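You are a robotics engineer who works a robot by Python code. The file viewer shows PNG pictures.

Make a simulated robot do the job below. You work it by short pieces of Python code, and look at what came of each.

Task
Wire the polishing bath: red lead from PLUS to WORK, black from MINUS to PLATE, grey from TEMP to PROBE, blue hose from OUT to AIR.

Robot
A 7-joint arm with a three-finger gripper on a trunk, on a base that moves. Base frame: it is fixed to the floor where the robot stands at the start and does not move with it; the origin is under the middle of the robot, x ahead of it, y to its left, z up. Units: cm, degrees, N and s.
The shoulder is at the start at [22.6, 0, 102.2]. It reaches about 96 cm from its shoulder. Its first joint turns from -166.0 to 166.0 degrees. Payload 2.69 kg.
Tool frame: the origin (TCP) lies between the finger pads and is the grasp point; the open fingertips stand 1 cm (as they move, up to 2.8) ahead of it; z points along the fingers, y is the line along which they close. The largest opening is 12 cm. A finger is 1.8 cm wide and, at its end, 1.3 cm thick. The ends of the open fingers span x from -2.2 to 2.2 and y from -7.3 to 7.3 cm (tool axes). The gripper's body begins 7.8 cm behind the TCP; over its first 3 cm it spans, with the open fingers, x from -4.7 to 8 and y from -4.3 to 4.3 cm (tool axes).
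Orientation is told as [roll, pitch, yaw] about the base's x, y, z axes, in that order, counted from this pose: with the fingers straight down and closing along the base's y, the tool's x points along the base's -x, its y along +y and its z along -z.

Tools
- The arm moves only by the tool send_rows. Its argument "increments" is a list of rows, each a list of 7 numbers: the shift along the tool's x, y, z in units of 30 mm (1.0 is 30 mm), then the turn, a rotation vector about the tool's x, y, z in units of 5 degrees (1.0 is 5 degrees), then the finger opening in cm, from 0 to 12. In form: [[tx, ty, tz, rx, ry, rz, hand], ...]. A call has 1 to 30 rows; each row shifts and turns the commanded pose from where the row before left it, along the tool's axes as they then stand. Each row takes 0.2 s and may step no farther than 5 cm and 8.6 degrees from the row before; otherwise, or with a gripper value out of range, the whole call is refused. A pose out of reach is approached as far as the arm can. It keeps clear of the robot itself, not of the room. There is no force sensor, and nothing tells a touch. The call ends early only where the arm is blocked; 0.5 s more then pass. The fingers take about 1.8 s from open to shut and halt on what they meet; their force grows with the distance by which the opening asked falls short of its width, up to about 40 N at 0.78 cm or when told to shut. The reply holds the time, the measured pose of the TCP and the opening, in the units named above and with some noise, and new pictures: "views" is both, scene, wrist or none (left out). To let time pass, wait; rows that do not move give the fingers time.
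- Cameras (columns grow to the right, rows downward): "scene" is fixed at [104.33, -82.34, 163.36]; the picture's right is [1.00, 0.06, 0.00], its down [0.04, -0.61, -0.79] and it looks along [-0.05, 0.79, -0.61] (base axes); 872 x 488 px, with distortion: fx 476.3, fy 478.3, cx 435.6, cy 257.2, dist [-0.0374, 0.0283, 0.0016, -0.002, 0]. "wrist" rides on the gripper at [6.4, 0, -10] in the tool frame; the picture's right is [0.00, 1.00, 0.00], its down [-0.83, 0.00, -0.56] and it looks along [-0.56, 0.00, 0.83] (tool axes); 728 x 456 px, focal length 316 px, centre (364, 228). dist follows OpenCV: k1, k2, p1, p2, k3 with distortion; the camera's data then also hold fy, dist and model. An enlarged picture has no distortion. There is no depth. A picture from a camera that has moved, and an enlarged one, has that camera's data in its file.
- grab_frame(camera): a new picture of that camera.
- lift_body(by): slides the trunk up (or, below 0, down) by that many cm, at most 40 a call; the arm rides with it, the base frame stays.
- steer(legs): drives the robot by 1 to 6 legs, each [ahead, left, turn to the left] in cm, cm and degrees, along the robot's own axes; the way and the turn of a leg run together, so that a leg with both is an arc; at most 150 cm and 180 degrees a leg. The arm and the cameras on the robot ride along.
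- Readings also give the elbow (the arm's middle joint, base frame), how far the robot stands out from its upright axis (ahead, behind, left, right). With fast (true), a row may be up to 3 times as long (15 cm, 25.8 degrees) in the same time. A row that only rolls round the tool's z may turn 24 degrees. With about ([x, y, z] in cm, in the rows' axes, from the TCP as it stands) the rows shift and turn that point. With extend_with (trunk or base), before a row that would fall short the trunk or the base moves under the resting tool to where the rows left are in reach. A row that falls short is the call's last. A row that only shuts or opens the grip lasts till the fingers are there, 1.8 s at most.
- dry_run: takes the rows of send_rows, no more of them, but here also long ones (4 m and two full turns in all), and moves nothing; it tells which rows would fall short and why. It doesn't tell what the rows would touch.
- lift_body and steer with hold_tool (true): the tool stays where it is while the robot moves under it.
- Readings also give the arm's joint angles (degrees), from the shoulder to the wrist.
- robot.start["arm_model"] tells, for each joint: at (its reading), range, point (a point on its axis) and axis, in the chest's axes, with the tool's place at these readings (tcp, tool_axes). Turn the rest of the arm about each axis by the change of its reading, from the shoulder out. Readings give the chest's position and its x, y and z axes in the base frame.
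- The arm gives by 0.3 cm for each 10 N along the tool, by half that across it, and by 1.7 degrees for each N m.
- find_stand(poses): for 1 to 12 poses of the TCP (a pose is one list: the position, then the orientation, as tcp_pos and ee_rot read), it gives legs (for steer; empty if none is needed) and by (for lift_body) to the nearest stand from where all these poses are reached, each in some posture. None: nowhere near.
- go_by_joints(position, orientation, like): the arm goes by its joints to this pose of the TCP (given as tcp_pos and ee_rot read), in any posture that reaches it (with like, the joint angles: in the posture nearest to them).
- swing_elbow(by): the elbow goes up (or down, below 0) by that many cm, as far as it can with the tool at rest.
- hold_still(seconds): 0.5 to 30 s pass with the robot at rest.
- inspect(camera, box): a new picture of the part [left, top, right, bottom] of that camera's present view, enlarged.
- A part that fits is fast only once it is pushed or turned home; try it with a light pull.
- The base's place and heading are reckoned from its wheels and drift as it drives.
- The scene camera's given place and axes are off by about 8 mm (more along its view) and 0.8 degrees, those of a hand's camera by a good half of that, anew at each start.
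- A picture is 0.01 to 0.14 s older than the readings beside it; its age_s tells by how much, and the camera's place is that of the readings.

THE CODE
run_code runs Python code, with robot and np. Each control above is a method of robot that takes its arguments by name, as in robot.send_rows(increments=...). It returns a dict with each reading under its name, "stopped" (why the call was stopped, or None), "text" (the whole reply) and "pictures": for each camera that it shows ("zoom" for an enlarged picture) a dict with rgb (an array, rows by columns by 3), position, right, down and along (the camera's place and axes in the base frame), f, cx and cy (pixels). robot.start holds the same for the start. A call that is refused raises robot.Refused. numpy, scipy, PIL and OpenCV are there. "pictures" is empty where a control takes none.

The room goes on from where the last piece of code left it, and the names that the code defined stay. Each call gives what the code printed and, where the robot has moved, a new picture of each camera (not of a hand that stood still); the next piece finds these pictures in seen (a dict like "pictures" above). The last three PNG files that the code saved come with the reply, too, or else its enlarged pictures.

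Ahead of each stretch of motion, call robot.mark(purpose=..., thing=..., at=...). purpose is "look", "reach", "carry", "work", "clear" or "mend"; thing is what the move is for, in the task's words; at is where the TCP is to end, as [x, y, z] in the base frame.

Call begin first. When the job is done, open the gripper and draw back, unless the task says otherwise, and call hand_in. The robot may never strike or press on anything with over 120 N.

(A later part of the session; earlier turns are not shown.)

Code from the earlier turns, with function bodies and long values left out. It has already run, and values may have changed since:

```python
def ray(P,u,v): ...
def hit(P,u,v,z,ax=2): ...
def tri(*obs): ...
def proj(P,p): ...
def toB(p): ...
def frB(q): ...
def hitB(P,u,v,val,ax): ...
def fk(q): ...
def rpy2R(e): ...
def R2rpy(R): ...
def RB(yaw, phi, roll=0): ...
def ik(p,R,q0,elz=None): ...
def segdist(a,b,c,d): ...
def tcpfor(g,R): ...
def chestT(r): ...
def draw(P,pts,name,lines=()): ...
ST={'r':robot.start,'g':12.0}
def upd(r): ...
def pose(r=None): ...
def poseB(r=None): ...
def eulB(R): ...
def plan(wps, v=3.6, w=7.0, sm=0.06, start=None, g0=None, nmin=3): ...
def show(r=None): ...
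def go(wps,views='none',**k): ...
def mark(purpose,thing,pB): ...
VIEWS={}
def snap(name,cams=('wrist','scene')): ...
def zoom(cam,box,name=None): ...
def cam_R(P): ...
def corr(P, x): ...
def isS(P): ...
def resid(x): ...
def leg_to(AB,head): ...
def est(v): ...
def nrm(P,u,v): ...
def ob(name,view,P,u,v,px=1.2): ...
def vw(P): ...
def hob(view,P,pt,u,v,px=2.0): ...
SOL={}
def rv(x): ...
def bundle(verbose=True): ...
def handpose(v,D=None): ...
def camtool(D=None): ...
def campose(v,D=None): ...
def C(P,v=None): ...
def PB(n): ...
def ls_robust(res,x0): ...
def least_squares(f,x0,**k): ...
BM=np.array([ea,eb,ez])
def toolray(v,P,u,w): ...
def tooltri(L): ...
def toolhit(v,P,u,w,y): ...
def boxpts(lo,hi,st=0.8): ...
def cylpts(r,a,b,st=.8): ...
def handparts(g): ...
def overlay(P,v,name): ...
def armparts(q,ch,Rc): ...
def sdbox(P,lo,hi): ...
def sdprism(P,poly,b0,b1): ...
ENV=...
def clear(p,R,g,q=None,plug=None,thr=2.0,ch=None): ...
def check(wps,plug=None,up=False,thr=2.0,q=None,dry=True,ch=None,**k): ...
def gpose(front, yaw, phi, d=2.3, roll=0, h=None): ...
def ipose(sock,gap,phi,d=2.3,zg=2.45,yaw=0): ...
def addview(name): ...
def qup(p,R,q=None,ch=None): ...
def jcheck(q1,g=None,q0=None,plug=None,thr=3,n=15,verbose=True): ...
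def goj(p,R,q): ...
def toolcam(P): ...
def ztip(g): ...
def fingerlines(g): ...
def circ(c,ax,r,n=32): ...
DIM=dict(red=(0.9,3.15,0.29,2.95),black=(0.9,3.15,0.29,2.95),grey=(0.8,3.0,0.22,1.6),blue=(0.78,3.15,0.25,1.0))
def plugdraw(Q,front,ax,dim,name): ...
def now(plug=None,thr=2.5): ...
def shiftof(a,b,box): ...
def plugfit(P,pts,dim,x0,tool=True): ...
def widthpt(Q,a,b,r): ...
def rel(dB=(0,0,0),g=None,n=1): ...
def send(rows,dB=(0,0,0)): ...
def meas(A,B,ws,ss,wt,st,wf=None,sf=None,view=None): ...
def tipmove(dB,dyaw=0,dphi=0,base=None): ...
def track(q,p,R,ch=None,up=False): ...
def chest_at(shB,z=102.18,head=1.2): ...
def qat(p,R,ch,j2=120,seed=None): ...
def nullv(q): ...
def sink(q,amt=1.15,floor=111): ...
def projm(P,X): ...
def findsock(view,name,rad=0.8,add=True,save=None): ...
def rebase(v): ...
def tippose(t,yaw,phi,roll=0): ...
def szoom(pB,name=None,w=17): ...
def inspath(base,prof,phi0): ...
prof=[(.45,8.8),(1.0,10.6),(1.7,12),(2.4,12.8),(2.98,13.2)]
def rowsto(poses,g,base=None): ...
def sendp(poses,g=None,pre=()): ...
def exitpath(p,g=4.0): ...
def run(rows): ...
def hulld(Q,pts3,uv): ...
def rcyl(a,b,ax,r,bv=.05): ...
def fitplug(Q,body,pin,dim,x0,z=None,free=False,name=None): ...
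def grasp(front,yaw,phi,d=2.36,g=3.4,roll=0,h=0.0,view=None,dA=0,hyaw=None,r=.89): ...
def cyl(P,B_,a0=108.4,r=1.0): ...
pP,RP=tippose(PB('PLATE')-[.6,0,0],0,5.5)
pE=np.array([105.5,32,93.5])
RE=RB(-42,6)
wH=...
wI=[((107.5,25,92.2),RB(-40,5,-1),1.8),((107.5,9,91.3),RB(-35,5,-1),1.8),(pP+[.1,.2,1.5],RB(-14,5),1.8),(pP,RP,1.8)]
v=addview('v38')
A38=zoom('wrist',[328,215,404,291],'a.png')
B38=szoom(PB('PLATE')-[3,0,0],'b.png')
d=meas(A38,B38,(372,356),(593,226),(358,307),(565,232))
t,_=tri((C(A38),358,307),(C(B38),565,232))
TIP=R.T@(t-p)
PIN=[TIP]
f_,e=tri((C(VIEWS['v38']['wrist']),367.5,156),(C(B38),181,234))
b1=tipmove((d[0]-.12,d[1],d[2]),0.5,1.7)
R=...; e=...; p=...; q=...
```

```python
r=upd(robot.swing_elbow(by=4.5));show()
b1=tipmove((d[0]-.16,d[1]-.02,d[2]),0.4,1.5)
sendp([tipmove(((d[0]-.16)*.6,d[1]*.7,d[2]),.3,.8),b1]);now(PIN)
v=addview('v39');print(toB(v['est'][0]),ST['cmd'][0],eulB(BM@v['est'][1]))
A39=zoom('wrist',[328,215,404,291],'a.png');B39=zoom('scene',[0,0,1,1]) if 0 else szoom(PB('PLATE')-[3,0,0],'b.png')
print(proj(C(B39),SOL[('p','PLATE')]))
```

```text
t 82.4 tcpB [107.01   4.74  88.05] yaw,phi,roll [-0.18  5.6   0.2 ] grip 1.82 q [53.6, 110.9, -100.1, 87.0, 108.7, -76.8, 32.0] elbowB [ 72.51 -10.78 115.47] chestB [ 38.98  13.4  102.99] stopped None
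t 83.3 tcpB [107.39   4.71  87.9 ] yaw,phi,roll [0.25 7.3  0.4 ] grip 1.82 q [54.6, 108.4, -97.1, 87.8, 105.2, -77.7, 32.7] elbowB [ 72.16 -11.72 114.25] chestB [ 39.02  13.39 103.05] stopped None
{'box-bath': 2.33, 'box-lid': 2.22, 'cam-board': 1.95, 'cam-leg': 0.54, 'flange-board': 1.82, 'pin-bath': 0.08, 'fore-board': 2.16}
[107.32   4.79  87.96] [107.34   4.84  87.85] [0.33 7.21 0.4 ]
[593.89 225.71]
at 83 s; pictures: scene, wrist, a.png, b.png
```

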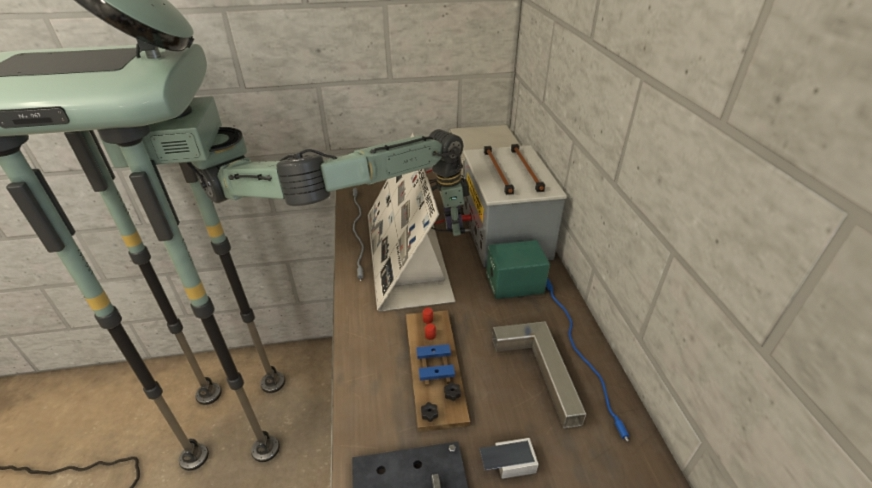

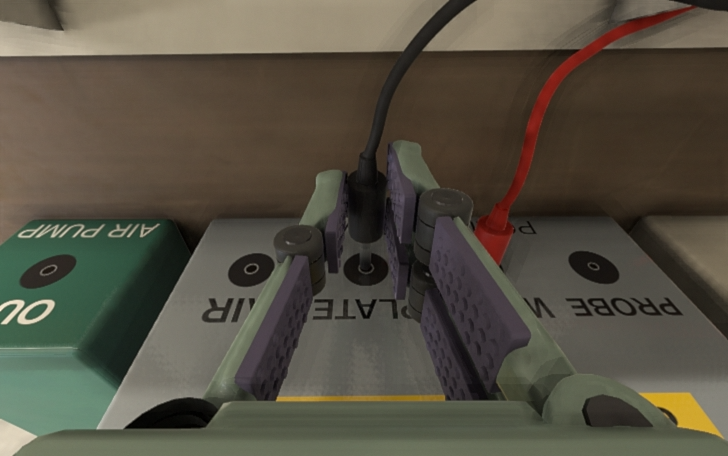

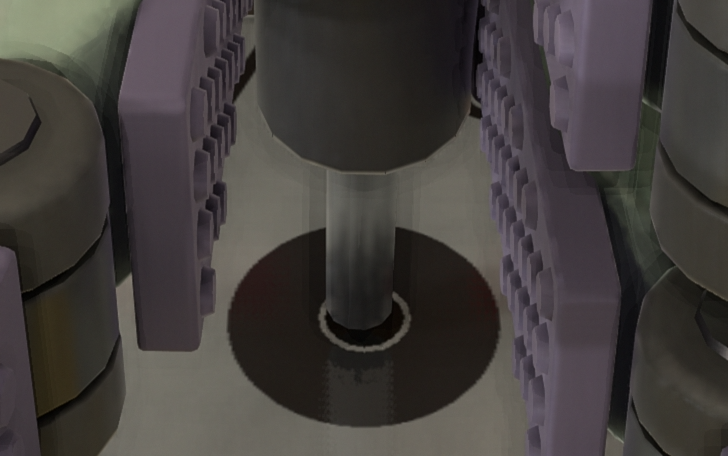

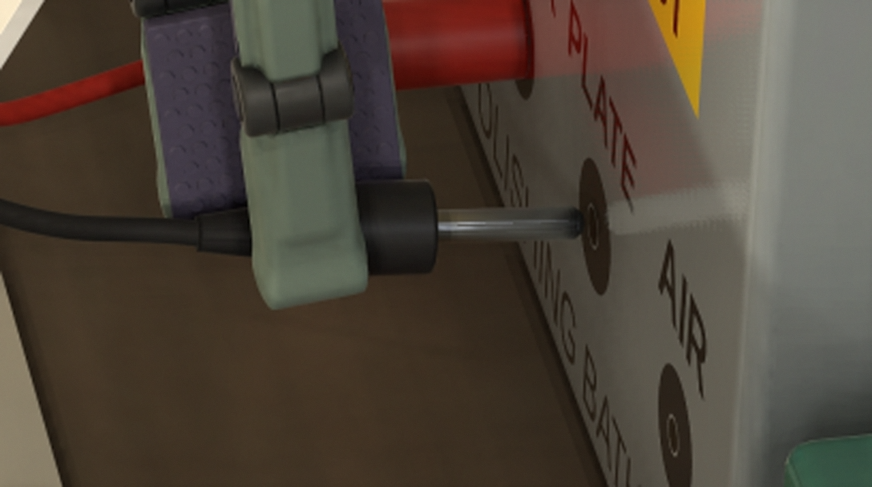

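```python
d=meas(A39,B39,(364,319),(593,226),(359,307),(582,223))
b2=tipmove((0.08,d[1],d[2]*.85));b3=tipmove((d[0]+.24,0,0),0,1.3,base=b2)
sendp([b2,b3]);now()
v=addview('v40');print(toB(v['est'][0]),ST['cmd'][0],eulB(BM@v['est'][1]))
A40=zoom('wrist',[328,215,404,291],'a.png');B40=szoom(PB('PLATE')-[3,0,0],'b.png')
```

```text
socket [113.23   4.83  84.98] [0.03, 0.03] tip [112.99   4.79  85.07] [0.03, 0.03] socket-tip [ 0.24  0.04 -0.1 ]
tip in tool [-5.25 -0.05  3.57]
t 84.0 tcpB [108.01   4.88  87.69] yaw,phi,roll [0.24 8.2  0.3 ] grip 1.82 q [54.3, 108.1, -97.3, 87.6, 104.1, -76.7, 32.9] elbowB [ 72.59 -11.61 113.85] chestB [ 39.03  13.39 103.04] stopped None
{'box-bath': 1.85, 'box-lid': 1.8, 'cam-leg': 0.88, 'flange-board': 2.08, 'fore-board': 1.81}
[107.95   4.86  87.69] [107.84   4.88  87.64] [0.35 8.27 0.21]
at 84 s; pictures: scene, wrist, a.png, b.png
```

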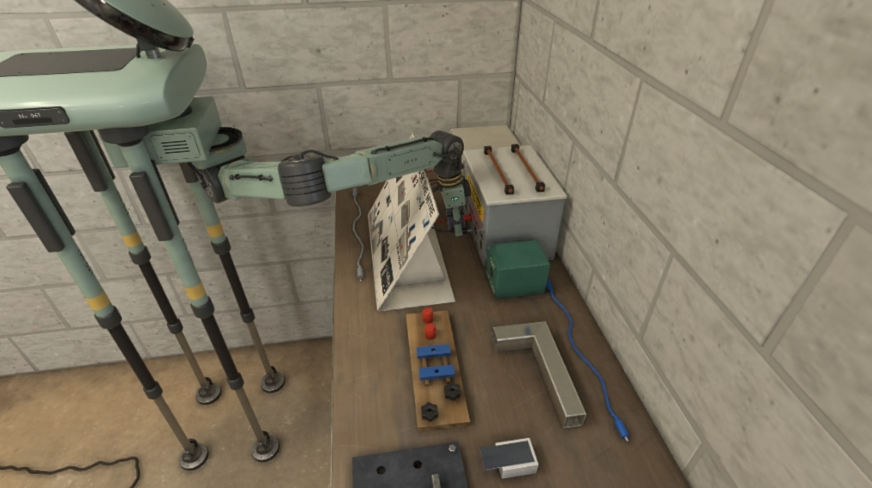

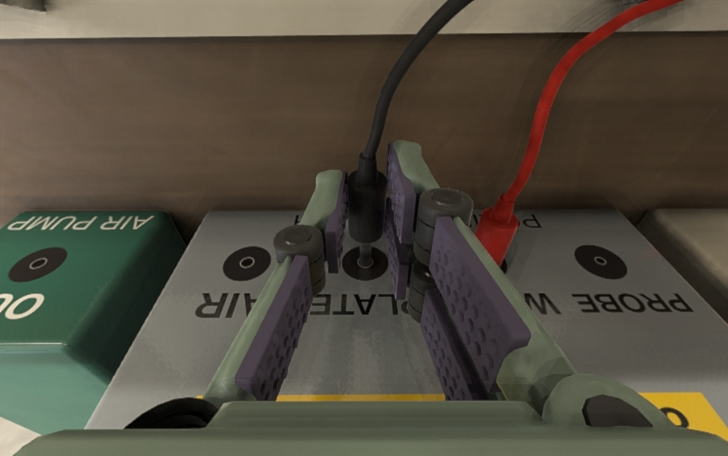

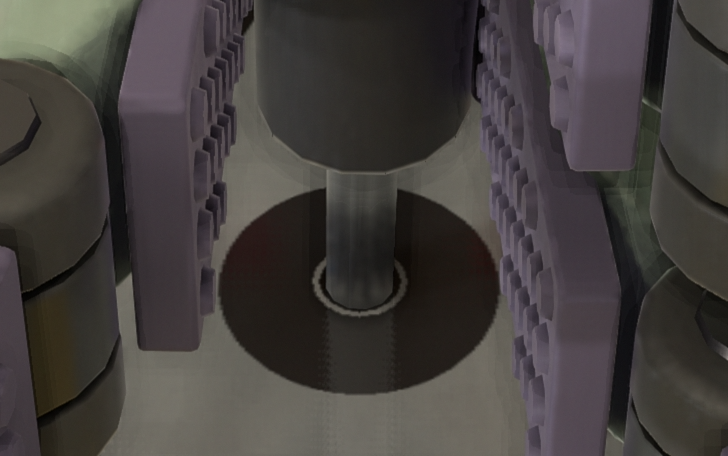

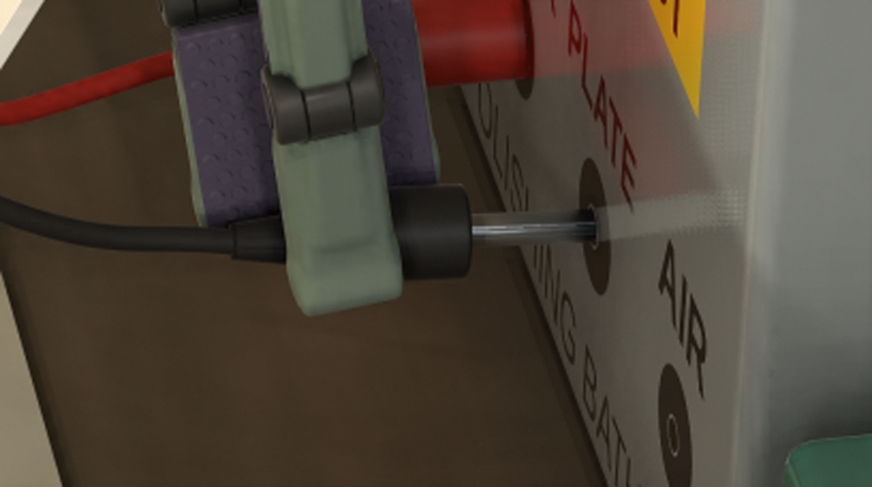

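```python
mark('work','black lead into PLATE',ST['cmd'][0]+[2.5,0,-.4])
b=ST['cmd'];ph0=eulB(b[1])[1];print(ph0)
poses=[tipmove((s,0,dz),0,ph-ph0,base=b) for s,dz,ph in[(.6,0,10.6),(1.3,0,11.8),(1.9,0,12.4),(2.45,.02,12.8),(2.75,.02,13.1),(3.0,.02,13.2)]]
sendp(poses);now()
v=addview('v41');print(toB(v['est'][0]),ST['cmd'][0],eulB(BM@v['est'][1]))
A41=zoom('wrist',[300,150,430,291],'a.png');B41=szoom(PB('PLATE')-[3,0,0],'b.png')
```

```text
8.382325626612246
t 85.5 tcpB [110.24   4.88  87.28] yaw,phi,roll [ 0.22 12.5   0.1 ] grip 1.82 q [53.2, 106.6, -97.4, 86.0, 100.4, -73.5, 33.3] elbowB [ 73.24 -11.3  113.09] chestB [ 38.94  13.39 102.94] stopped None
{'palm-bath': 2.18, 'box-bath': 0.34, 'box-lid': 0.49, 'cam-leg': 1.97, 'fing-bath': 0.21, 'flange-lid': 2.49, 'fore-board': 0.73}
[110.3    4.84  87.24] [110.63   4.88  87.16] [ 0.3  12.52  0.07]
at 86 s; pictures: scene, wrist, a.png, b.png
```

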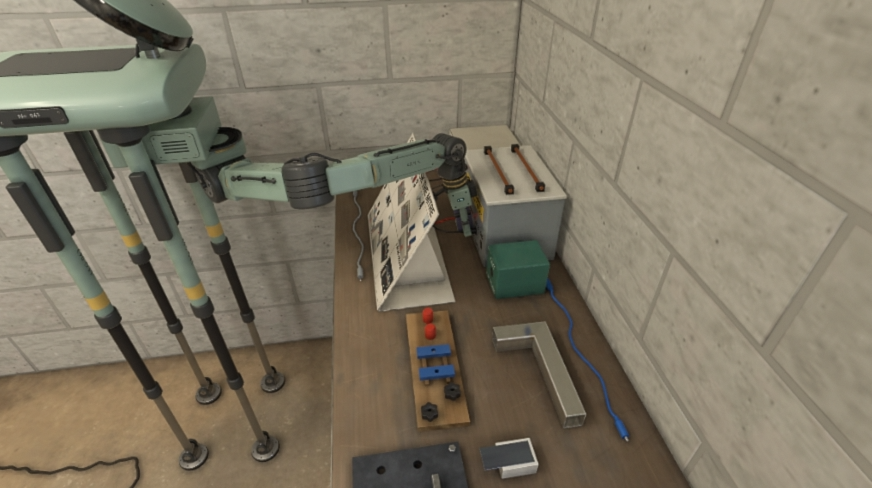

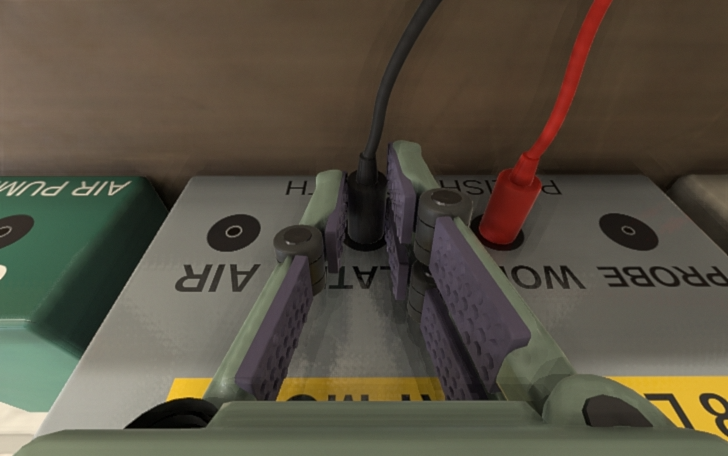

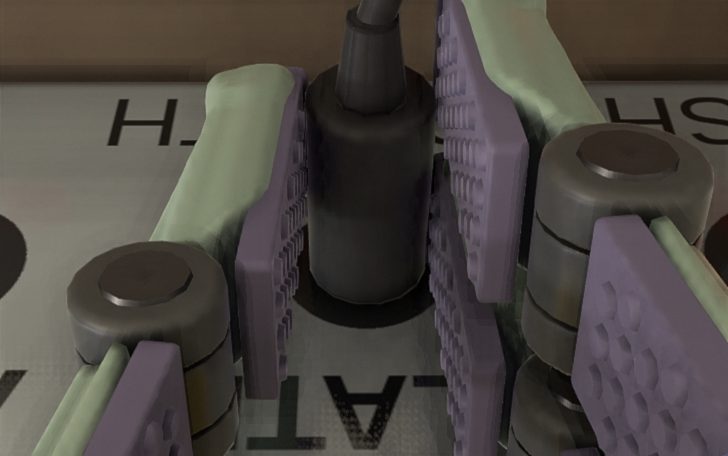

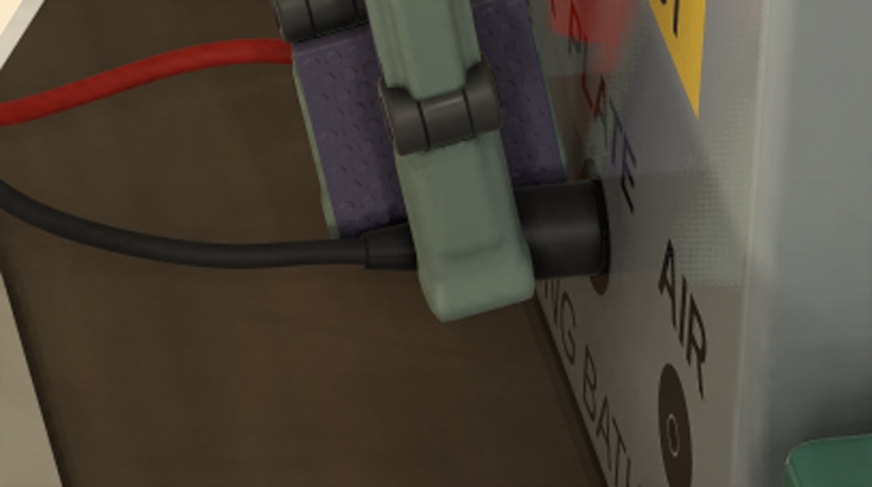

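```python
sendp([tipmove((-.3,0,0),0,-.3),tipmove((-.58,0,0),0,-.6)])
v=addview('v42');print(toB(v['est'][0]),ST['cmd'][0],eulB(BM@v['est'][1]))
B42=szoom(PB('PLATE')-[3,0,0],'a.png');print('plug',shiftof(B41,B42,(335,215,425,285)))
ENV['pPLATE']=lambda P:cyl(P,4.86,105)
K7=zoom('scene',[335,178,380,215],'b.png')
p,R=ST['cmd']
pgy,Rgy=gpose((79.9,39.9,80.8),91,11.5,d=2.36,h=0);pgm=pgy+[0,-.8,4.5]
wJ=[(p+[-.6,0,3.3],RB(0,12),4),((108.6,5.6,92.8),RB(8,6.5),4),((107.4,9,93.5),RB(35,5,1),4),((107.2,24,94),RB(50,5,1),4),((103,35,94.5),RB(62,6),4),((92,39,94),RB(78,9),4),(pgm+[1.5,0,2.5],RB(89,11.5),4),(pgm,Rgy,4)]
q=check(wJ,start=(p,R),g0=4,thr=3,v=3.6,sm=.025)
rows,out=plan(wJ+[(pgy,Rgy,3.4)],start=(p,R),g0=4,v=3.6,sm=.025);print(len(rows),robot.dry_run(increments=rows)['text'])
```

```text
t 86.4 tcpB [110.23   4.87  87.28] yaw,phi,roll [ 0.22 12.8   0.1 ] grip 1.82 q [53.6, 106.7, -97.2, 86.6, 100.1, -73.3, 33.6] elbowB [ 72.81 -11.36 112.87] chestB [ 38.95  13.43 103.01] stopped None
[110.28   4.83  87.27] [110.07   4.88  87.22] [ 0.29 12.85  0.01]
plug [-0.09  0.13]
23 rows; err 0.0 q [ 39. 105. -83. 130. 105. -74.   2.] elbow [ 78.72  -4.54 112.54] {'palm-bath': (2.29, 6), 'palm-lid': (1.98, 6), 'box-bath': (0.74, 0), 'box-lid': (0.62, 0), 'cam-leg': (1.93, 0), 'fing-bath': (0.65, 0), 'fing-pWORK': (2.28, 0), 'fing-pPLATE': (1.09, 0), 'flange-board': (2.6, 0), 'fore-board': (2.05, 0), 'cam-board': (-0.2, 12), 'fing-lid': (2.37, 9), 'palm-board': (1.92, 11)}
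24 every row is in reach
at 86 s; pictures: scene, wrist, a.png, b.png
```

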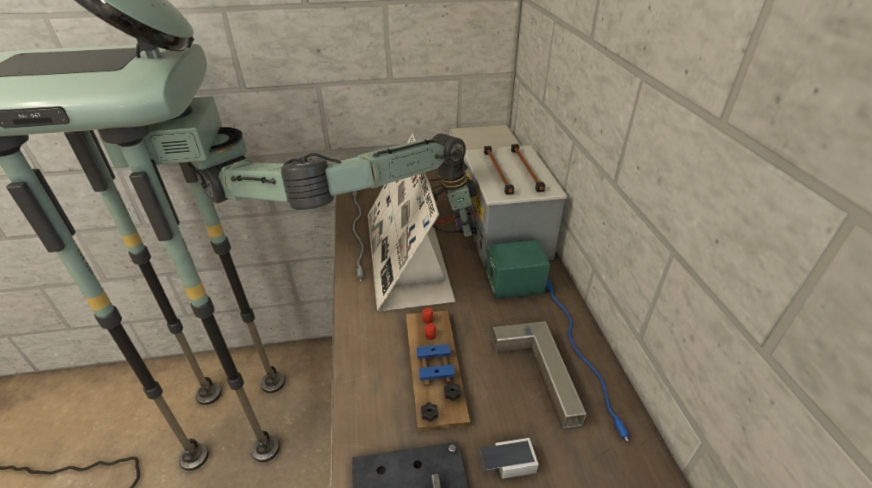

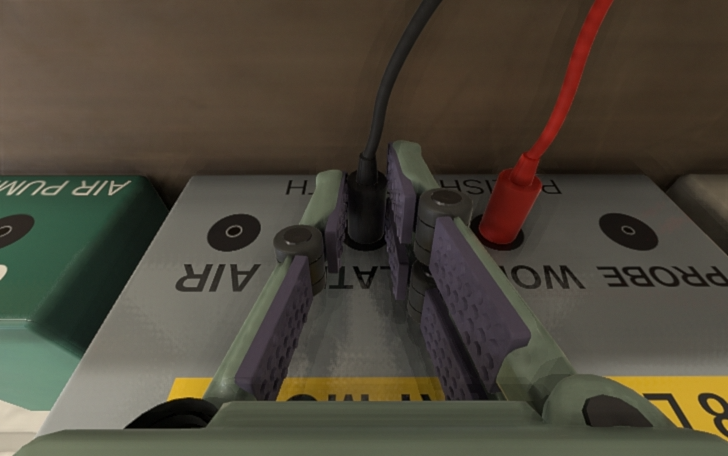

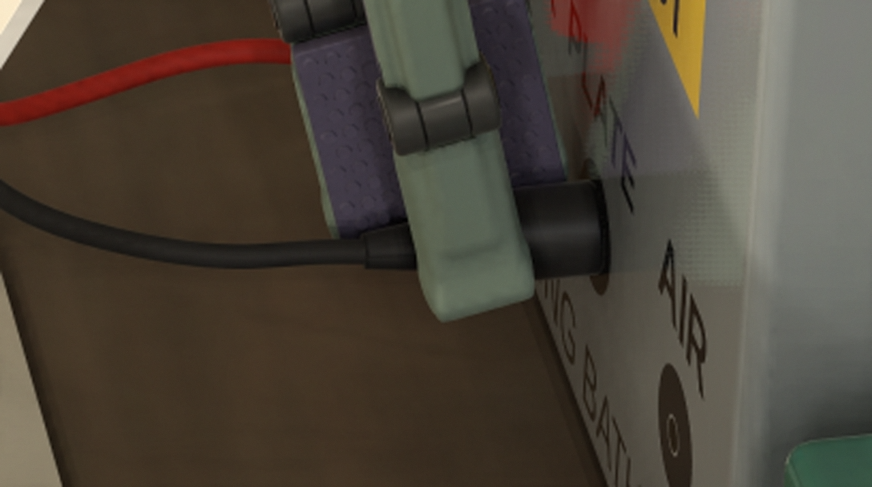

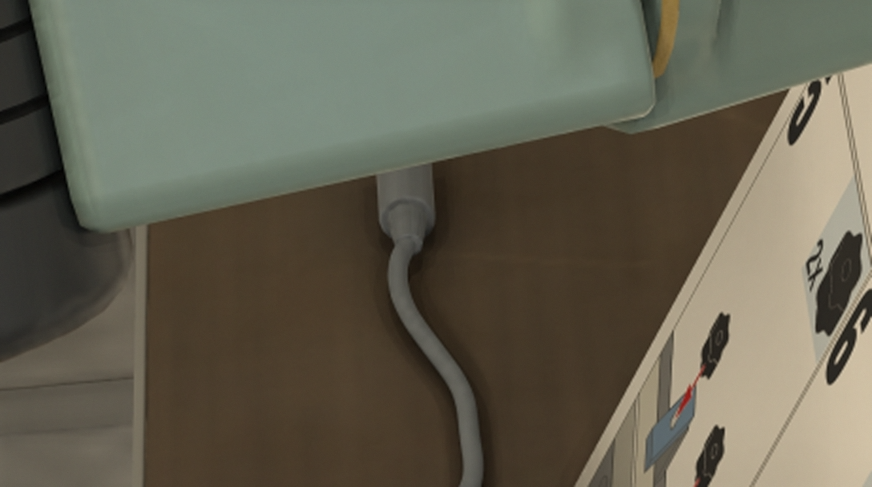

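```python
wJ=[(p+[-.6,0,3.3],RB(0,12),4),((108.7,5.6,92.5),RB(8,6.5),4),((107.5,9,93),RB(35,5,1),4),((107.3,26,93.3),RB(48,5,1),4),((106,36,94),RB(55,5),4),((101,40,94),RB(62,6),4),((92,40.5,93.5),RB(76,8),4),(pgm+[1.5,1,2.5],RB(89,11),4),(pgm,Rgy,4)]
q=check(wJ,start=(p,R),g0=4,thr=3,v=3.6,sm=.025)
rows,out=plan(wJ,start=(p,R),g0=4,v=3.6,sm=.025)
for a,b,c in out[:16]:print(a,eulB(b),clear(a,b,4,thr=1.6))
```

```text
24 rows; err 0.0 q [ 38. 104. -83. 130. 105. -74.   2.] elbow [ 78.77  -4.55 112.35] {'palm-bath': (1.89, 6), 'palm-lid': (1.55, 6), 'box-bath': (0.73, 0), 'box-lid': (0.59, 1), 'cam-leg': (1.93, 0), 'fing-bath': (0.65, 0), 'fing-pWORK': (2.28, 0), 'fing-pPLATE': (1.08, 0), 'flange-board': (2.6, 0), 'fore-board': (2.04, 0), 'cam-board': (0.52, 4), 'fing-lid': (2.32, 10), 'palm-board': (2.26, 10), 'fing-rect': (2.5, 11)}
[109.82   4.9   88.52] [ 0.25 12.35  0.09] {'box-bath': 0.73, 'box-lid': 0.62, 'fing-bath': 0.65, 'fing-pPLATE': 1.08}
[109.29   5.11  90.82] [ 2.01 10.62 -0.07] {'box-bath': 0.96, 'box-lid': 0.59, 'fing-bath': 1.31}
[108.78   5.64  92.17] [ 7.69  6.71 -0.01] {'box-bath': 1.51, 'box-lid': 1.29, 'cam-board': 1.04}
[108.41   6.42  92.61] [14.51  6.1   0.17] {'cam-board': 0.63}
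[108.11   7.29  92.75] [21.38  5.7   0.41] {'cam-board': 0.52}
[107.8    8.18  92.87] [28.26  5.33  0.69] {'cam-board': 0.55}
[107.56   9.64  92.99] [35.05  5.    1.  ] {'palm-lid': 1.55, 'cam-board': 0.74}
[107.46  12.63  93.06] [37.76  5.    1.  ] {'palm-lid': 1.58, 'cam-board': 0.82}
[107.42  16.16  93.13] [40.47  5.    1.  ] {'palm-lid': 1.58, 'cam-board': 0.96}
[107.37  19.7   93.19] [43.18  5.    1.  ] {'palm-lid': 1.59, 'cam-board': 1.12}
[107.32  23.25  93.26] [45.89  5.    1.  ] {'cam-board': 1.29}
[107.14  26.78  93.38] [48.55  5.    0.92] {'cam-board': 1.31}
[106.74  30.29  93.6 ] [51.    5.01  0.57] {'cam-board': 1.05}
[106.2   33.75  93.84] [53.46  5.01  0.22] {}
[104.77  36.71  93.98] [56.44  5.21  0.01] {}
[102.14  38.9   93.99] [60.32  5.76  0.01] {}
at 86 s; pictures: none, as the robot has not moved
```

```python
wJ=[(p+[-.6,0,2.8],RB(0,12),4),((108.9,5.4,91.4),RB(6,7),4),((108.2,7.5,91.7),RB(35,4),4),((107.4,13,91.8),RB(60,4,1),4),((107.1,27,92.2),RB(68,4,1),4),((106,36,93),RB(70,5),4),((101,39.5,93.3),RB(73,6),4),((92,40,93),RB(80,8),4),(pgm+[1.5,1,2.5],RB(89,11),4),(pgm,Rgy,4)]
q=check(wJ,start=(p,R),g0=4,thr=3,v=3.6,sm=.02)
rows,out=plan(wJ,start=(p,R),g0=4,v=3.6,sm=.02);print(len(rows),robot.dry_run(increments=rows)['text'])
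```

```text
26 rows; err 0.0 q [ 39. 105. -83. 130. 105. -74.   2.] elbow [ 78.71  -4.54 112.56] {'palm-bath': (0.77, 7), 'palm-lid': (0.42, 7), 'box-bath': (0.76, 0), 'box-lid': (0.47, 1), 'cam-leg': (1.9, 0), 'fing-bath': (0.69, 0), 'fing-pWORK': (2.27, 0), 'fing-pPLATE': (1.07, 0), 'flange-board': (2.58, 0), 'fore-board': (2.03, 0), 'cam-board': (1.42, 3), 'fing-lid': (1.75, 9), 'palm-board': (2.44, 13), 'fing-rect': (2.14, 13)}
26 every row is in reach
at 86 s; pictures: scene, wrist
```

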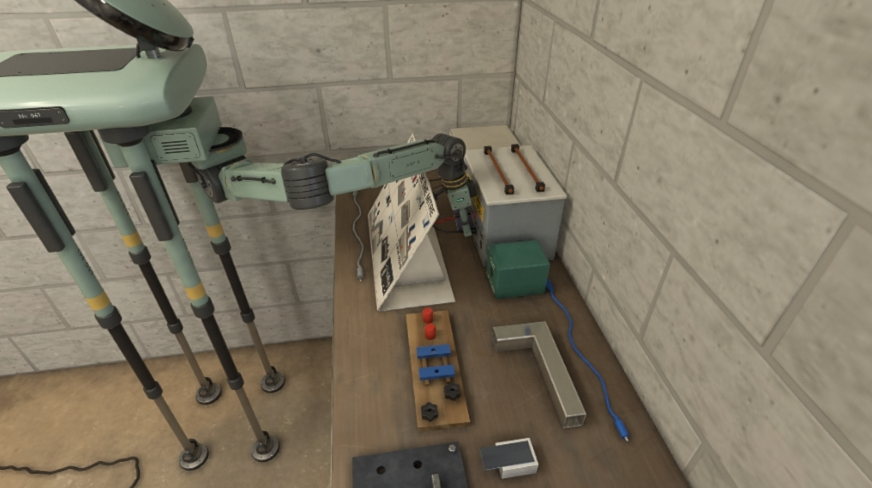

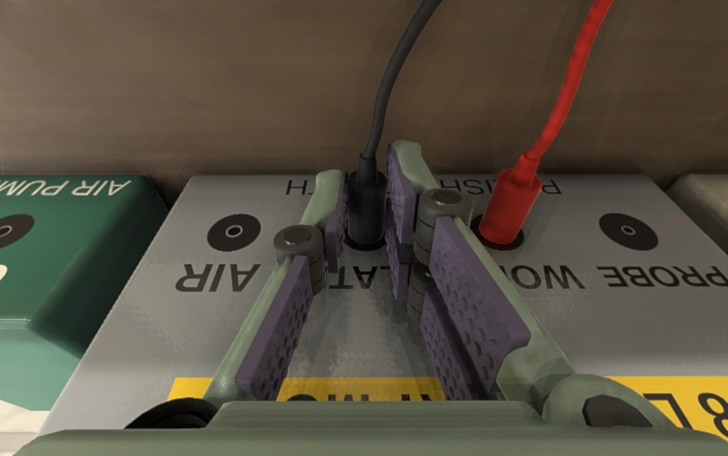

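```python
wJ=[(p+[-.7,0,2.8],RB(0,12),4),((108.8,5.4,91.4),RB(6,7),4),((107.7,7.5,91.6),RB(35,4),4),((106.7,13,91.7),RB(60,4,1),4),((106.7,27,92.2),RB(68,4,1),4),((105.8,36,93),RB(70,5),4),((101,39.5,93.3),RB(73,6),4),((92,40,93),RB(80,8),4),(pgm+[1.5,1,2.5],RB(89,11),4),(pgm,Rgy,4)]
q=check(wJ,start=(p,R),g0=4,thr=2,v=3.6,sm=.02)
rows,out=plan(wJ,start=(p,R),g0=4,v=3.6,sm=.02)
mark('clear','black lead in PLATE',out[3][0])
r=run(rel(g=4.0)+rows[:4])
if not r['stopped']:
    mark('reach','grey lead',pgy);r=run(rows[4:]);ST['cmd']=(pgm,Rgy)
show();now()
v=addview('v43');print(toB(v['est'][0]),ST['cmd'][0],eulB(BM@v['est'][1]))
A43=zoom('wrist',[290,90,460,230],'a.png');B43=zoom('scene',[425,150,505,250],'b.png')
```

```text
26 rows; err 0.0 q [ 39. 105. -83. 130. 105. -74.   2.] elbow [ 78.71  -4.53 112.57] {'box-bath': (0.8, 0), 'box-lid': (0.56, 2), 'cam-leg': (1.86, 0), 'fing-bath': (0.73, 0), 'fing-pPLATE': (1.07, 0), 'cam-board': (1.23, 3), 'palm-lid': (0.99, 6), 'palm-bath': (1.34, 6), 'palm-board': (1.97, 10)}
t 93.0 tcpB [80.04 36.32 87.75] yaw,phi,roll [90.82 11.4  -0.39] grip 4.03 q [38.3, 104.5, -83.3, 130.3, 104.4, -74.3, 2.8] elbowB [ 78.82  -4.65 112.44] chestB [ 38.89  13.41 103.06] stopped None
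{}
[80.03 36.29 87.68] [79.95 36.26 87.68] [90.94 11.43 -0.44]
at 93 s; pictures: scene, wrist, a.png, b.png
```

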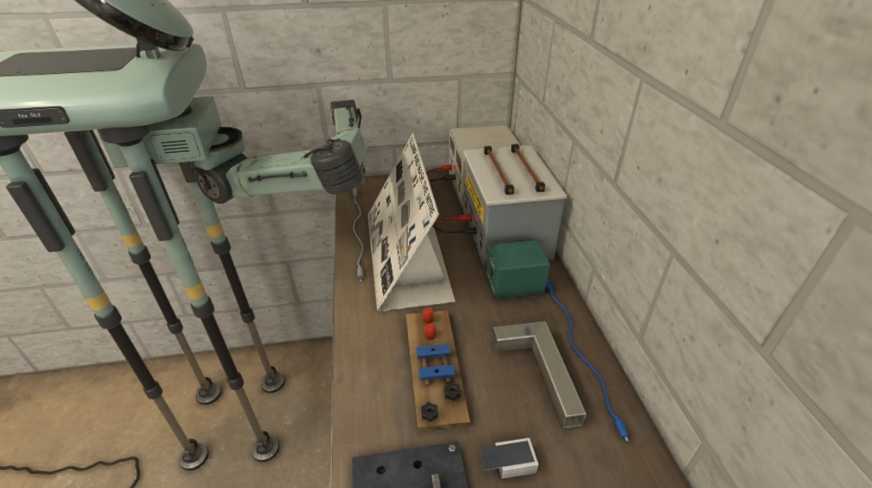

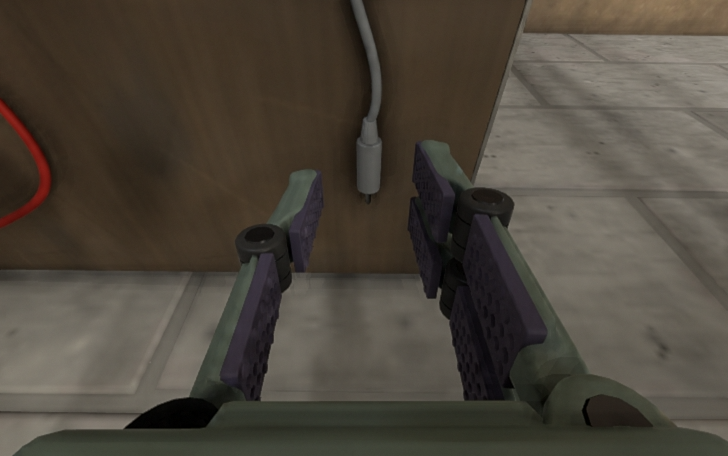

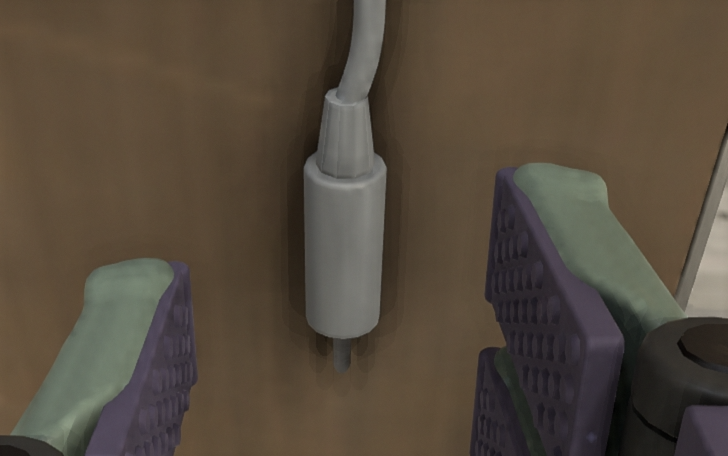

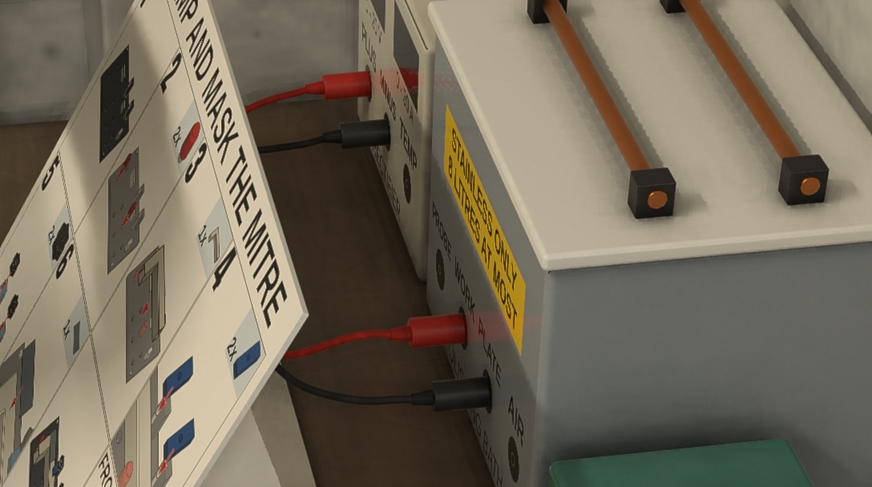

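```python
A43b=zoom('wrist',[330,125,410,212],'b.png')
fg,yg,dg=fitplug(C(A43),[(304,180),(386,180),(306,305),(380,305),(343,337),(317,153),(375,154)],[(334,350),(351,350),(334,365),(350,365),(342,374)],(.7,3.1,.17,1.3),(79.9,39.9,91),free=True,name='a.png')
```

```text
front [79.84 40.03 80.67] yaw 90.8 dim [0.7  3.17 0.16 1.4 ] res [-0.1  0.1 -0.1  0.1  0.   0.2 -0.2 -0.  -0.4  0.1  0.3 -0.  -0.   0.  -0.   0. ]
at 93 s; pictures: b.png, a.png
```

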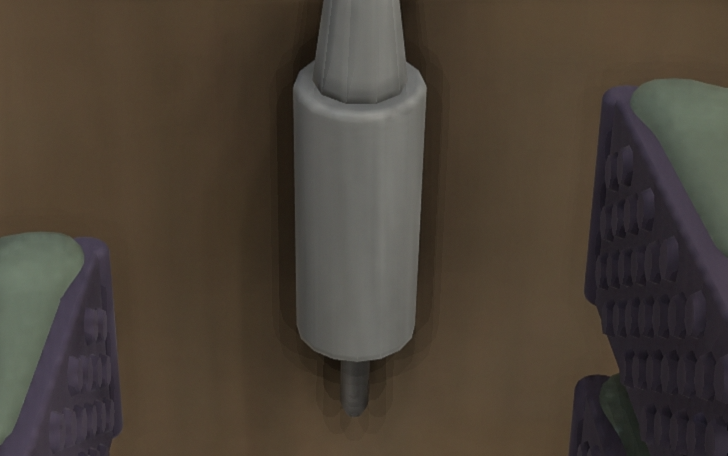

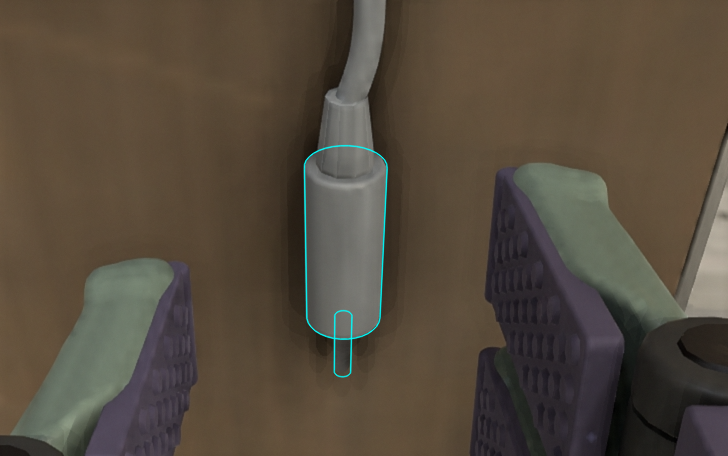

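```python
DIM['grey']=(.7,3.17,.17,1.4)
grasp(fg,yg,10,d=2.42,view='v43',g=3.0,r=.7,h=-.03)
v=addview('v44');print(toB(v['est'][0]),ST['cmd'][0],eulB(BM@v['est'][1]))
A44=zoom('wrist',[270,110,480,270],'a.png')
```

```text
4 rows; err 0.01 q [ 35. 103. -90. 130.  99. -72.   5.] elbow [ 80.13  -2.77 110.96] {'fing-bench': (-0.03, 3)}
every row is in reach
t 95.5 tcpB [79.89 37.17 83.09] yaw,phi,roll [90.8  10.    0.59] grip 1.38 q [34.8, 102.1, -90.8, 129.9, 98.6, -71.6, 5.0] elbowB [ 80.13  -2.82 111.16] chestB [ 38.92  13.34 103.42] stopped None
[79.88 37.13 83.07] [79.88 37.18 83.11] [90.89 10.03  0.61]
at 96 s; pictures: scene, wrist, a.png
```

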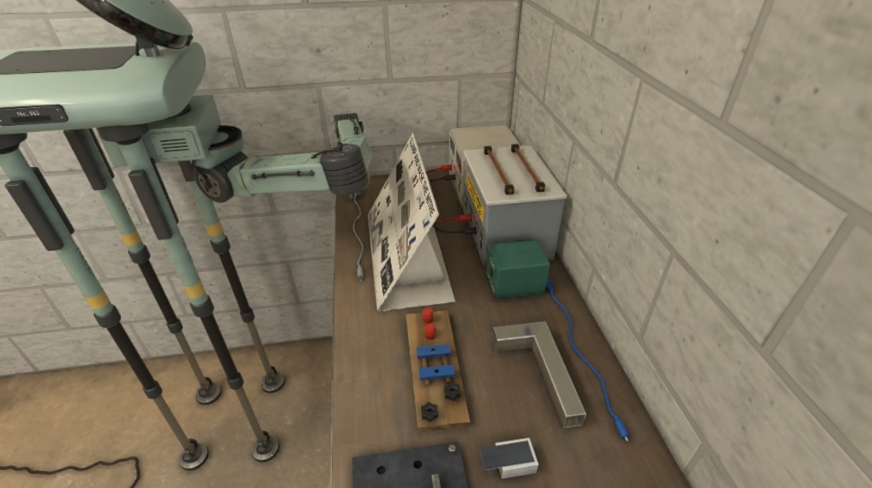

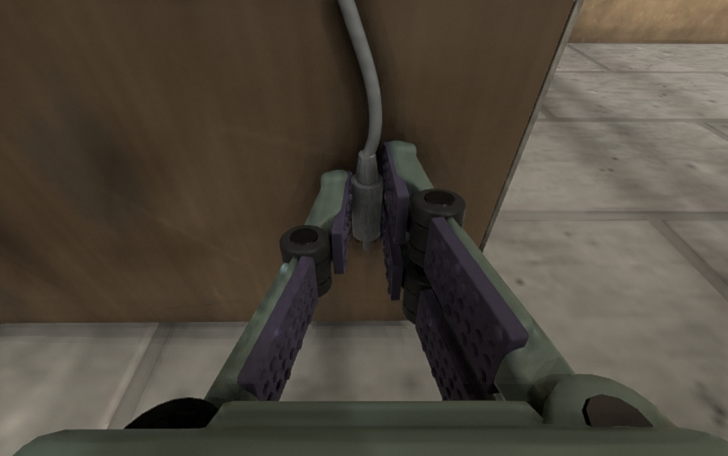

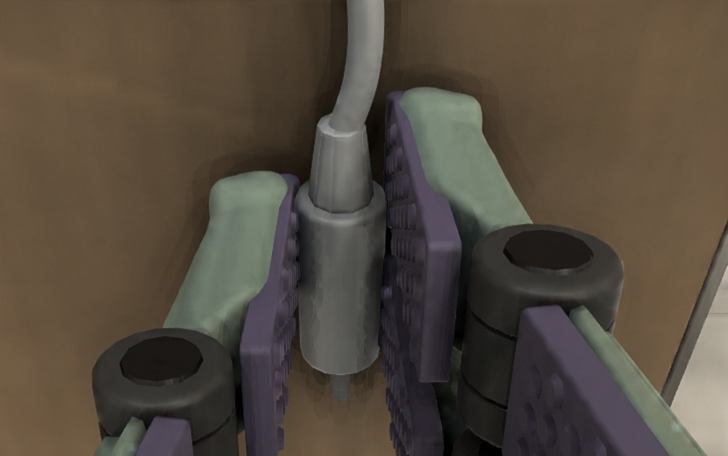

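```python
TIP=np.array([-3.8,0.02,3.15]);PIN=[TIP,(-2.4,0,3.6),(.8,0,3.0)]
rebase('v44');p,R=ST['cmd']
pT,RT=tippose(PB('TEMP')-[.7,0,0],0,10);print(pT)
pE=np.array([105.8,31,92]);RE=RB(5,9)
wK=[(p+[-.5,.5,5],RB(90,10),1.4),((76.5,40.5,104.5),RB(82,12),1.4),((88,39,101),RB(48,12),1.4),((100,35,95),RB(18,10),1.4),(pE,RE,1.4)]
q=check(wK,start=(p,R),g0=1.4,thr=3.5,plug=PIN,v=3.3,sm=.03)
for qq in(q,qup(pE,RE,q)):
    q2=check([(pT+[-.3,.2,1.5],RT,1.4),(pT,RT,1.4),(pT+[2.1,0,-.1],RB(0,12.2),1.4)],start=(pE,RE),g0=1.4,q=qq,thr=2.5,v=1.5)
rows,out=plan([(a,b,0) for a,b,c in wK],start=(p,R),g0=0,v=3.3,sm=.03);print(len(rows),robot.dry_run(increments=rows)['text'])
```

```text
[108.14  28.65  87.37]
20 rows; err 0.0 q [ 28. 107. -90.  87. 100. -85.  55.] elbow [ 81.25   1.17 113.87] {'fing-bench': (1.25, 0), 'pin-bench': (1.23, 0), 'palm-board': (2.62, 18), 'pin-rect': (3.12, 19)}
7 rows; err 0.0 q [ 28. 103. -95.  83.  94. -80.  56.] elbow [ 81.91   1.05 111.36] {'box-rect': (0.25, 6), 'fore-board': (0.56, 6), 'fing-rect': (0.18, 6), 'palm-rect': (2.1, 6)}
7 rows; err 0.0 q [  26.  112. -105.   83.  104.  -72.   55.] elbow [ 81.01   2.4  115.83] {'box-rect': (0.25, 6), 'fing-rect': (0.18, 6), 'fore-board': (1.43, 6), 'palm-rect': (2.1, 6)}
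20 every row is in reach
at 96 s; pictures: scene, wrist
```

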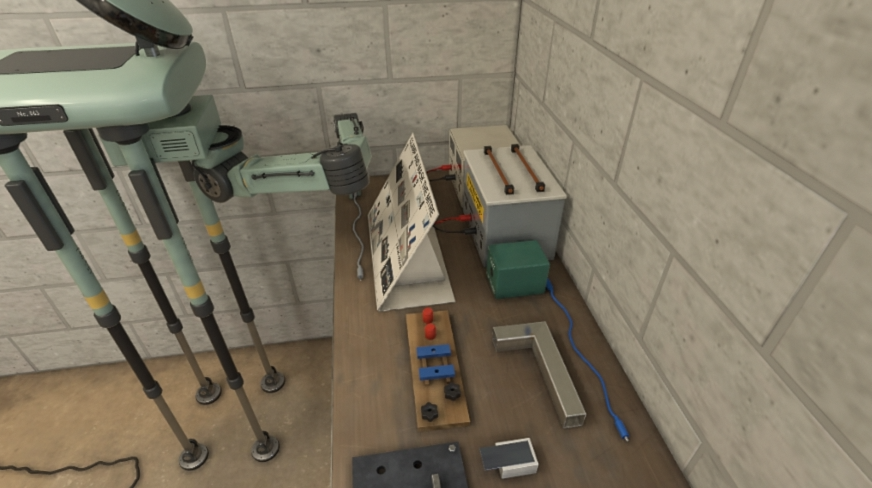

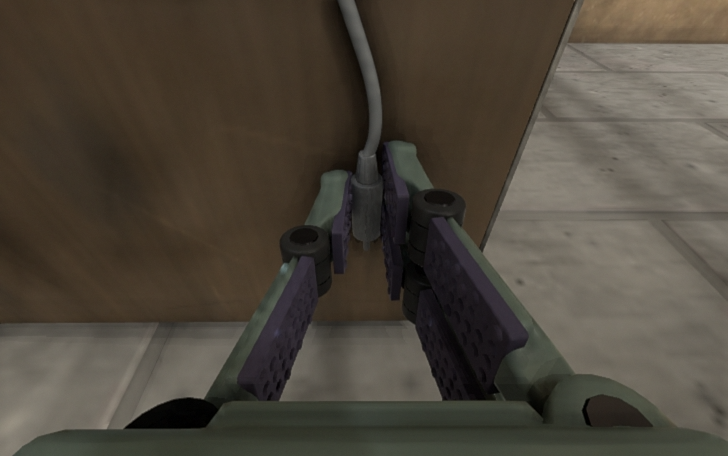

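```python
wK2=wK[:-1]+[((105.5,31,91.5),RB(5,9.5),1.4),(pT+[-.4,.3,1.2],RT,1.4),(pT,RT,1.4)]
q=check(wK2,start=(p,R),g0=1.4,thr=3,plug=PIN,v=3.3,sm=.03)
mark('carry','grey lead to TEMP',pT+[2.1,0,0])
go([(a,b,0) for a,b,c in wK2],start=(p,R),g0=0,v=3.3,sm=.03);now(PIN)
r=upd(robot.swing_elbow(by=4.5));show();now(PIN)
v=addview('v45');print(toB(v['est'][0]),ST['cmd'][0],eulB(BM@v['est'][1]))
A45=zoom('wrist',[328,205,404,281],'a.png');B45=szoom(PB('TEMP')-[3,0,0],'b.png');K8=zoom('scene',[320,170,410,290],'c.png')
```

```text
22 rows; err 0.01 q [ 29. 104. -94.  86.  95. -82.  58.] elbow [ 81.56   0.33 111.63] {'fing-bench': (1.23, 0), 'pin-bench': (1.21, 0), 'palm-board': (2.56, 18), 'pin-rect': (0.72, 21), 'box-rect': (1.98, 21), 'fing-rect': (2.36, 21), 'fore-board': (0.91, 21)}
t 100.3 tcpB [108.28  28.49  87.49] yaw,phi,roll [-0.12 10.2  -0.1 ] grip 1.38 q [29.5, 103.0, -92.7, 85.8, 94.5, -82.9, 57.9] elbowB [ 81.46   0.05 110.84] chestB [ 38.98  13.45 102.93] stopped None
{'box-rect': 1.87, 'fing-rect': 2.21, 'pin-rect': 0.57, 'fore-board': 0.83}
t 101.3 tcpB [108.28  28.52  87.52] yaw,phi,roll [-0.1 10.2  0. ] grip 1.38 q [28.6, 110.3, -100.9, 85.9, 102.5, -75.5, 56.8] elbowB [ 80.87   1.16 115.01] chestB [ 38.93  13.48 103.2 ] stopped None
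{'box-rect': 1.87, 'fing-rect': 2.21, 'pin-rect': 0.58, 'fore-board': 1.77}
[108.21  28.49  87.62] [108.14  28.65  87.37] [ 0.   10.31 -0.01]
at 101 s; pictures: scene, wrist, a.png, b.png, c.png
```

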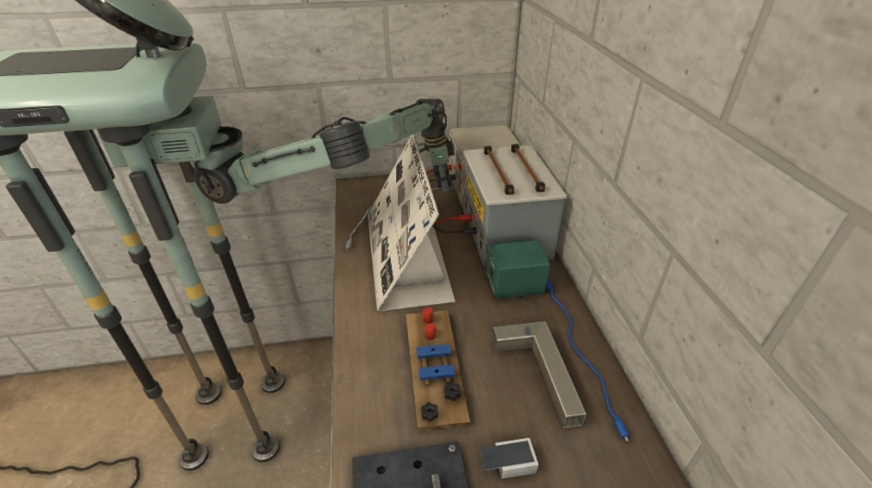

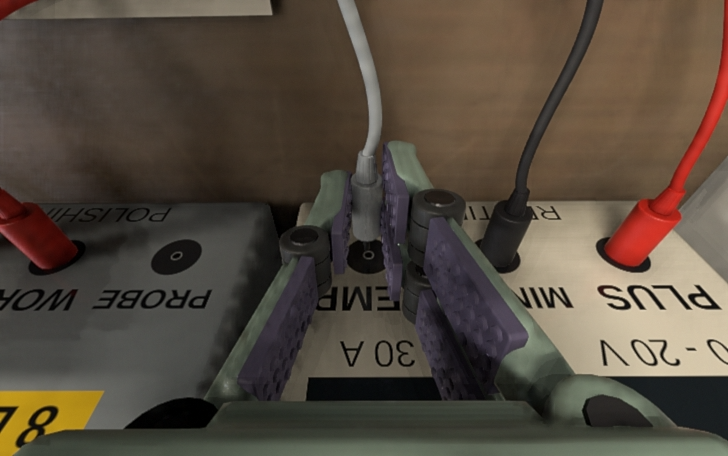

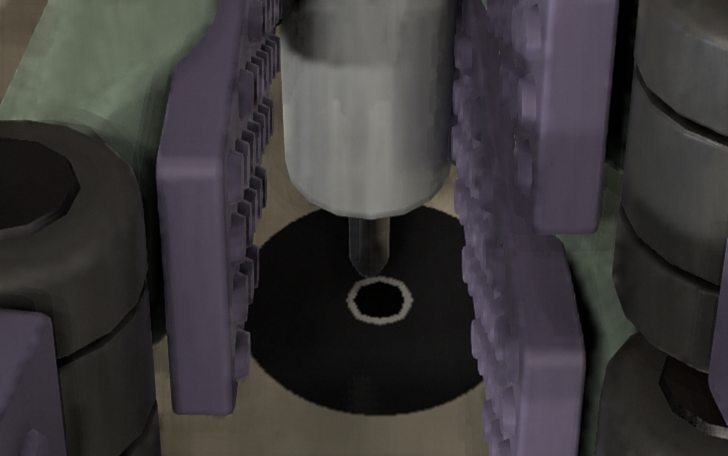

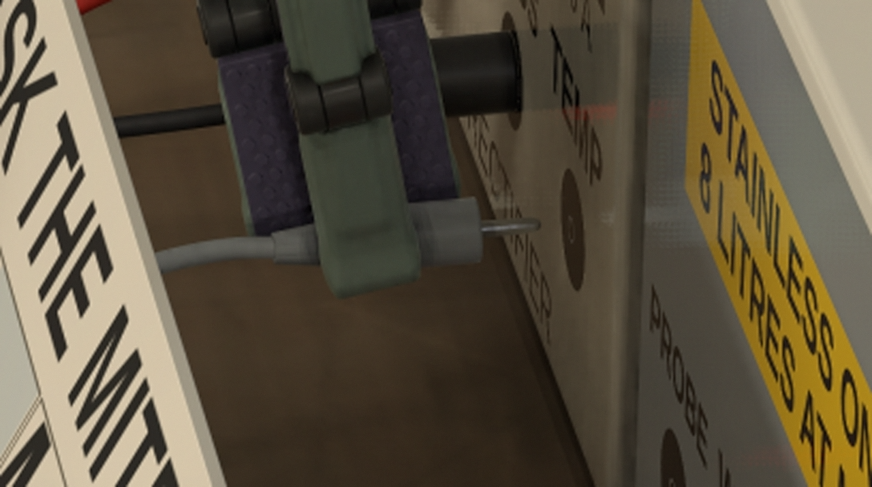

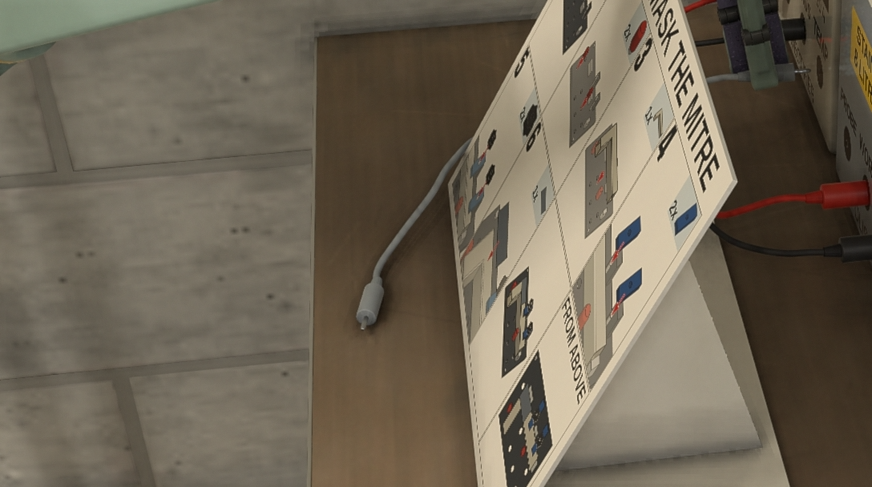

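```python
ob('TEMP','v45',A45,379,300,1);findsock('v45','PROBE');bundle()
d=meas(A45,B45,(379,300),(571,229),(369,271),(540,224))
p,R=handpose('v45');t,_=tri((C(A45),369,271),(C(B45),540,224));TIP=R.T@(t-p);PIN=[TIP];print(TIP)
f_,e=tri((C(VIEWS['v45']['wrist']),367,155),(C(B45),274,248));print('relief',toB(f_),e,R.T@(f_-p))
rebase('v45')
b1=tipmove((d[0]-.13,d[1],d[2]),0,0)
sendp([tipmove(((d[0]-.13)*.5,d[1]*.8,d[2]*.8),0,0),b1]);now(PIN)
v=addview('v46');print(toB(v['est'][0]),ST['cmd'][0],eulB(BM@v['est'][1]))
A46=zoom('wrist',[328,205,404,281],'a.png');B46=szoom(PB('TEMP')-[3,0,0],'b.png');print(proj(C(B45),SOL[('p','TEMP')]),proj(C(B46),SOL[('p','TEMP')]))
```

```text
PROBE score 73.1 off [-0.01  0.03  0.26] px [362.  232.3]
S [-0.8  -0.14  0.48  1.18  0.17  1.66] W [-0.05  0.11  0.16 -0.19 -0.02 -0.14] [(('st', 0, 3), array([0.01, 0.28, 0.23])), (('st', 1, 3), array([ 0.07, -0.03,  0.13])), (('st', 2, 3), array([0.01, 0.13, 0.03]))] rms 0.33 out []
socket [113.14  28.65  84.94] [0.0, 0.0] tip [112.45  28.55  85.2 ] [0.01, 0.01] socket-tip [ 0.69  0.1  -0.25]
tip in tool [-3.75  0.03  3.14]
[-3.75  0.03  3.14]
relief [106.7   28.52  85.18] [0.02, 0.02] [1.9  0.01 2.12]
t 101.9 tcpB [108.64  28.76  87.41] yaw,phi,roll [-0.12 10.3  -0.1 ] grip 1.38 q [27.8, 109.7, -101.1, 84.5, 102.3, -75.7, 56.4] elbowB [ 81.06   1.52 114.82] chestB [ 38.93  13.48 103.22] stopped None
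{'box-rect': 1.52, 'fing-rect': 1.84, 'pin-rect': 0.25, 'fore-board': 1.58}
[108.65  28.77  87.44] [108.75  28.62  87.36] [-0.   10.26 -0.09]
[571.64 229.31] [571.64 229.31]
at 102 s; pictures: scene, wrist, a.png, b.png
```

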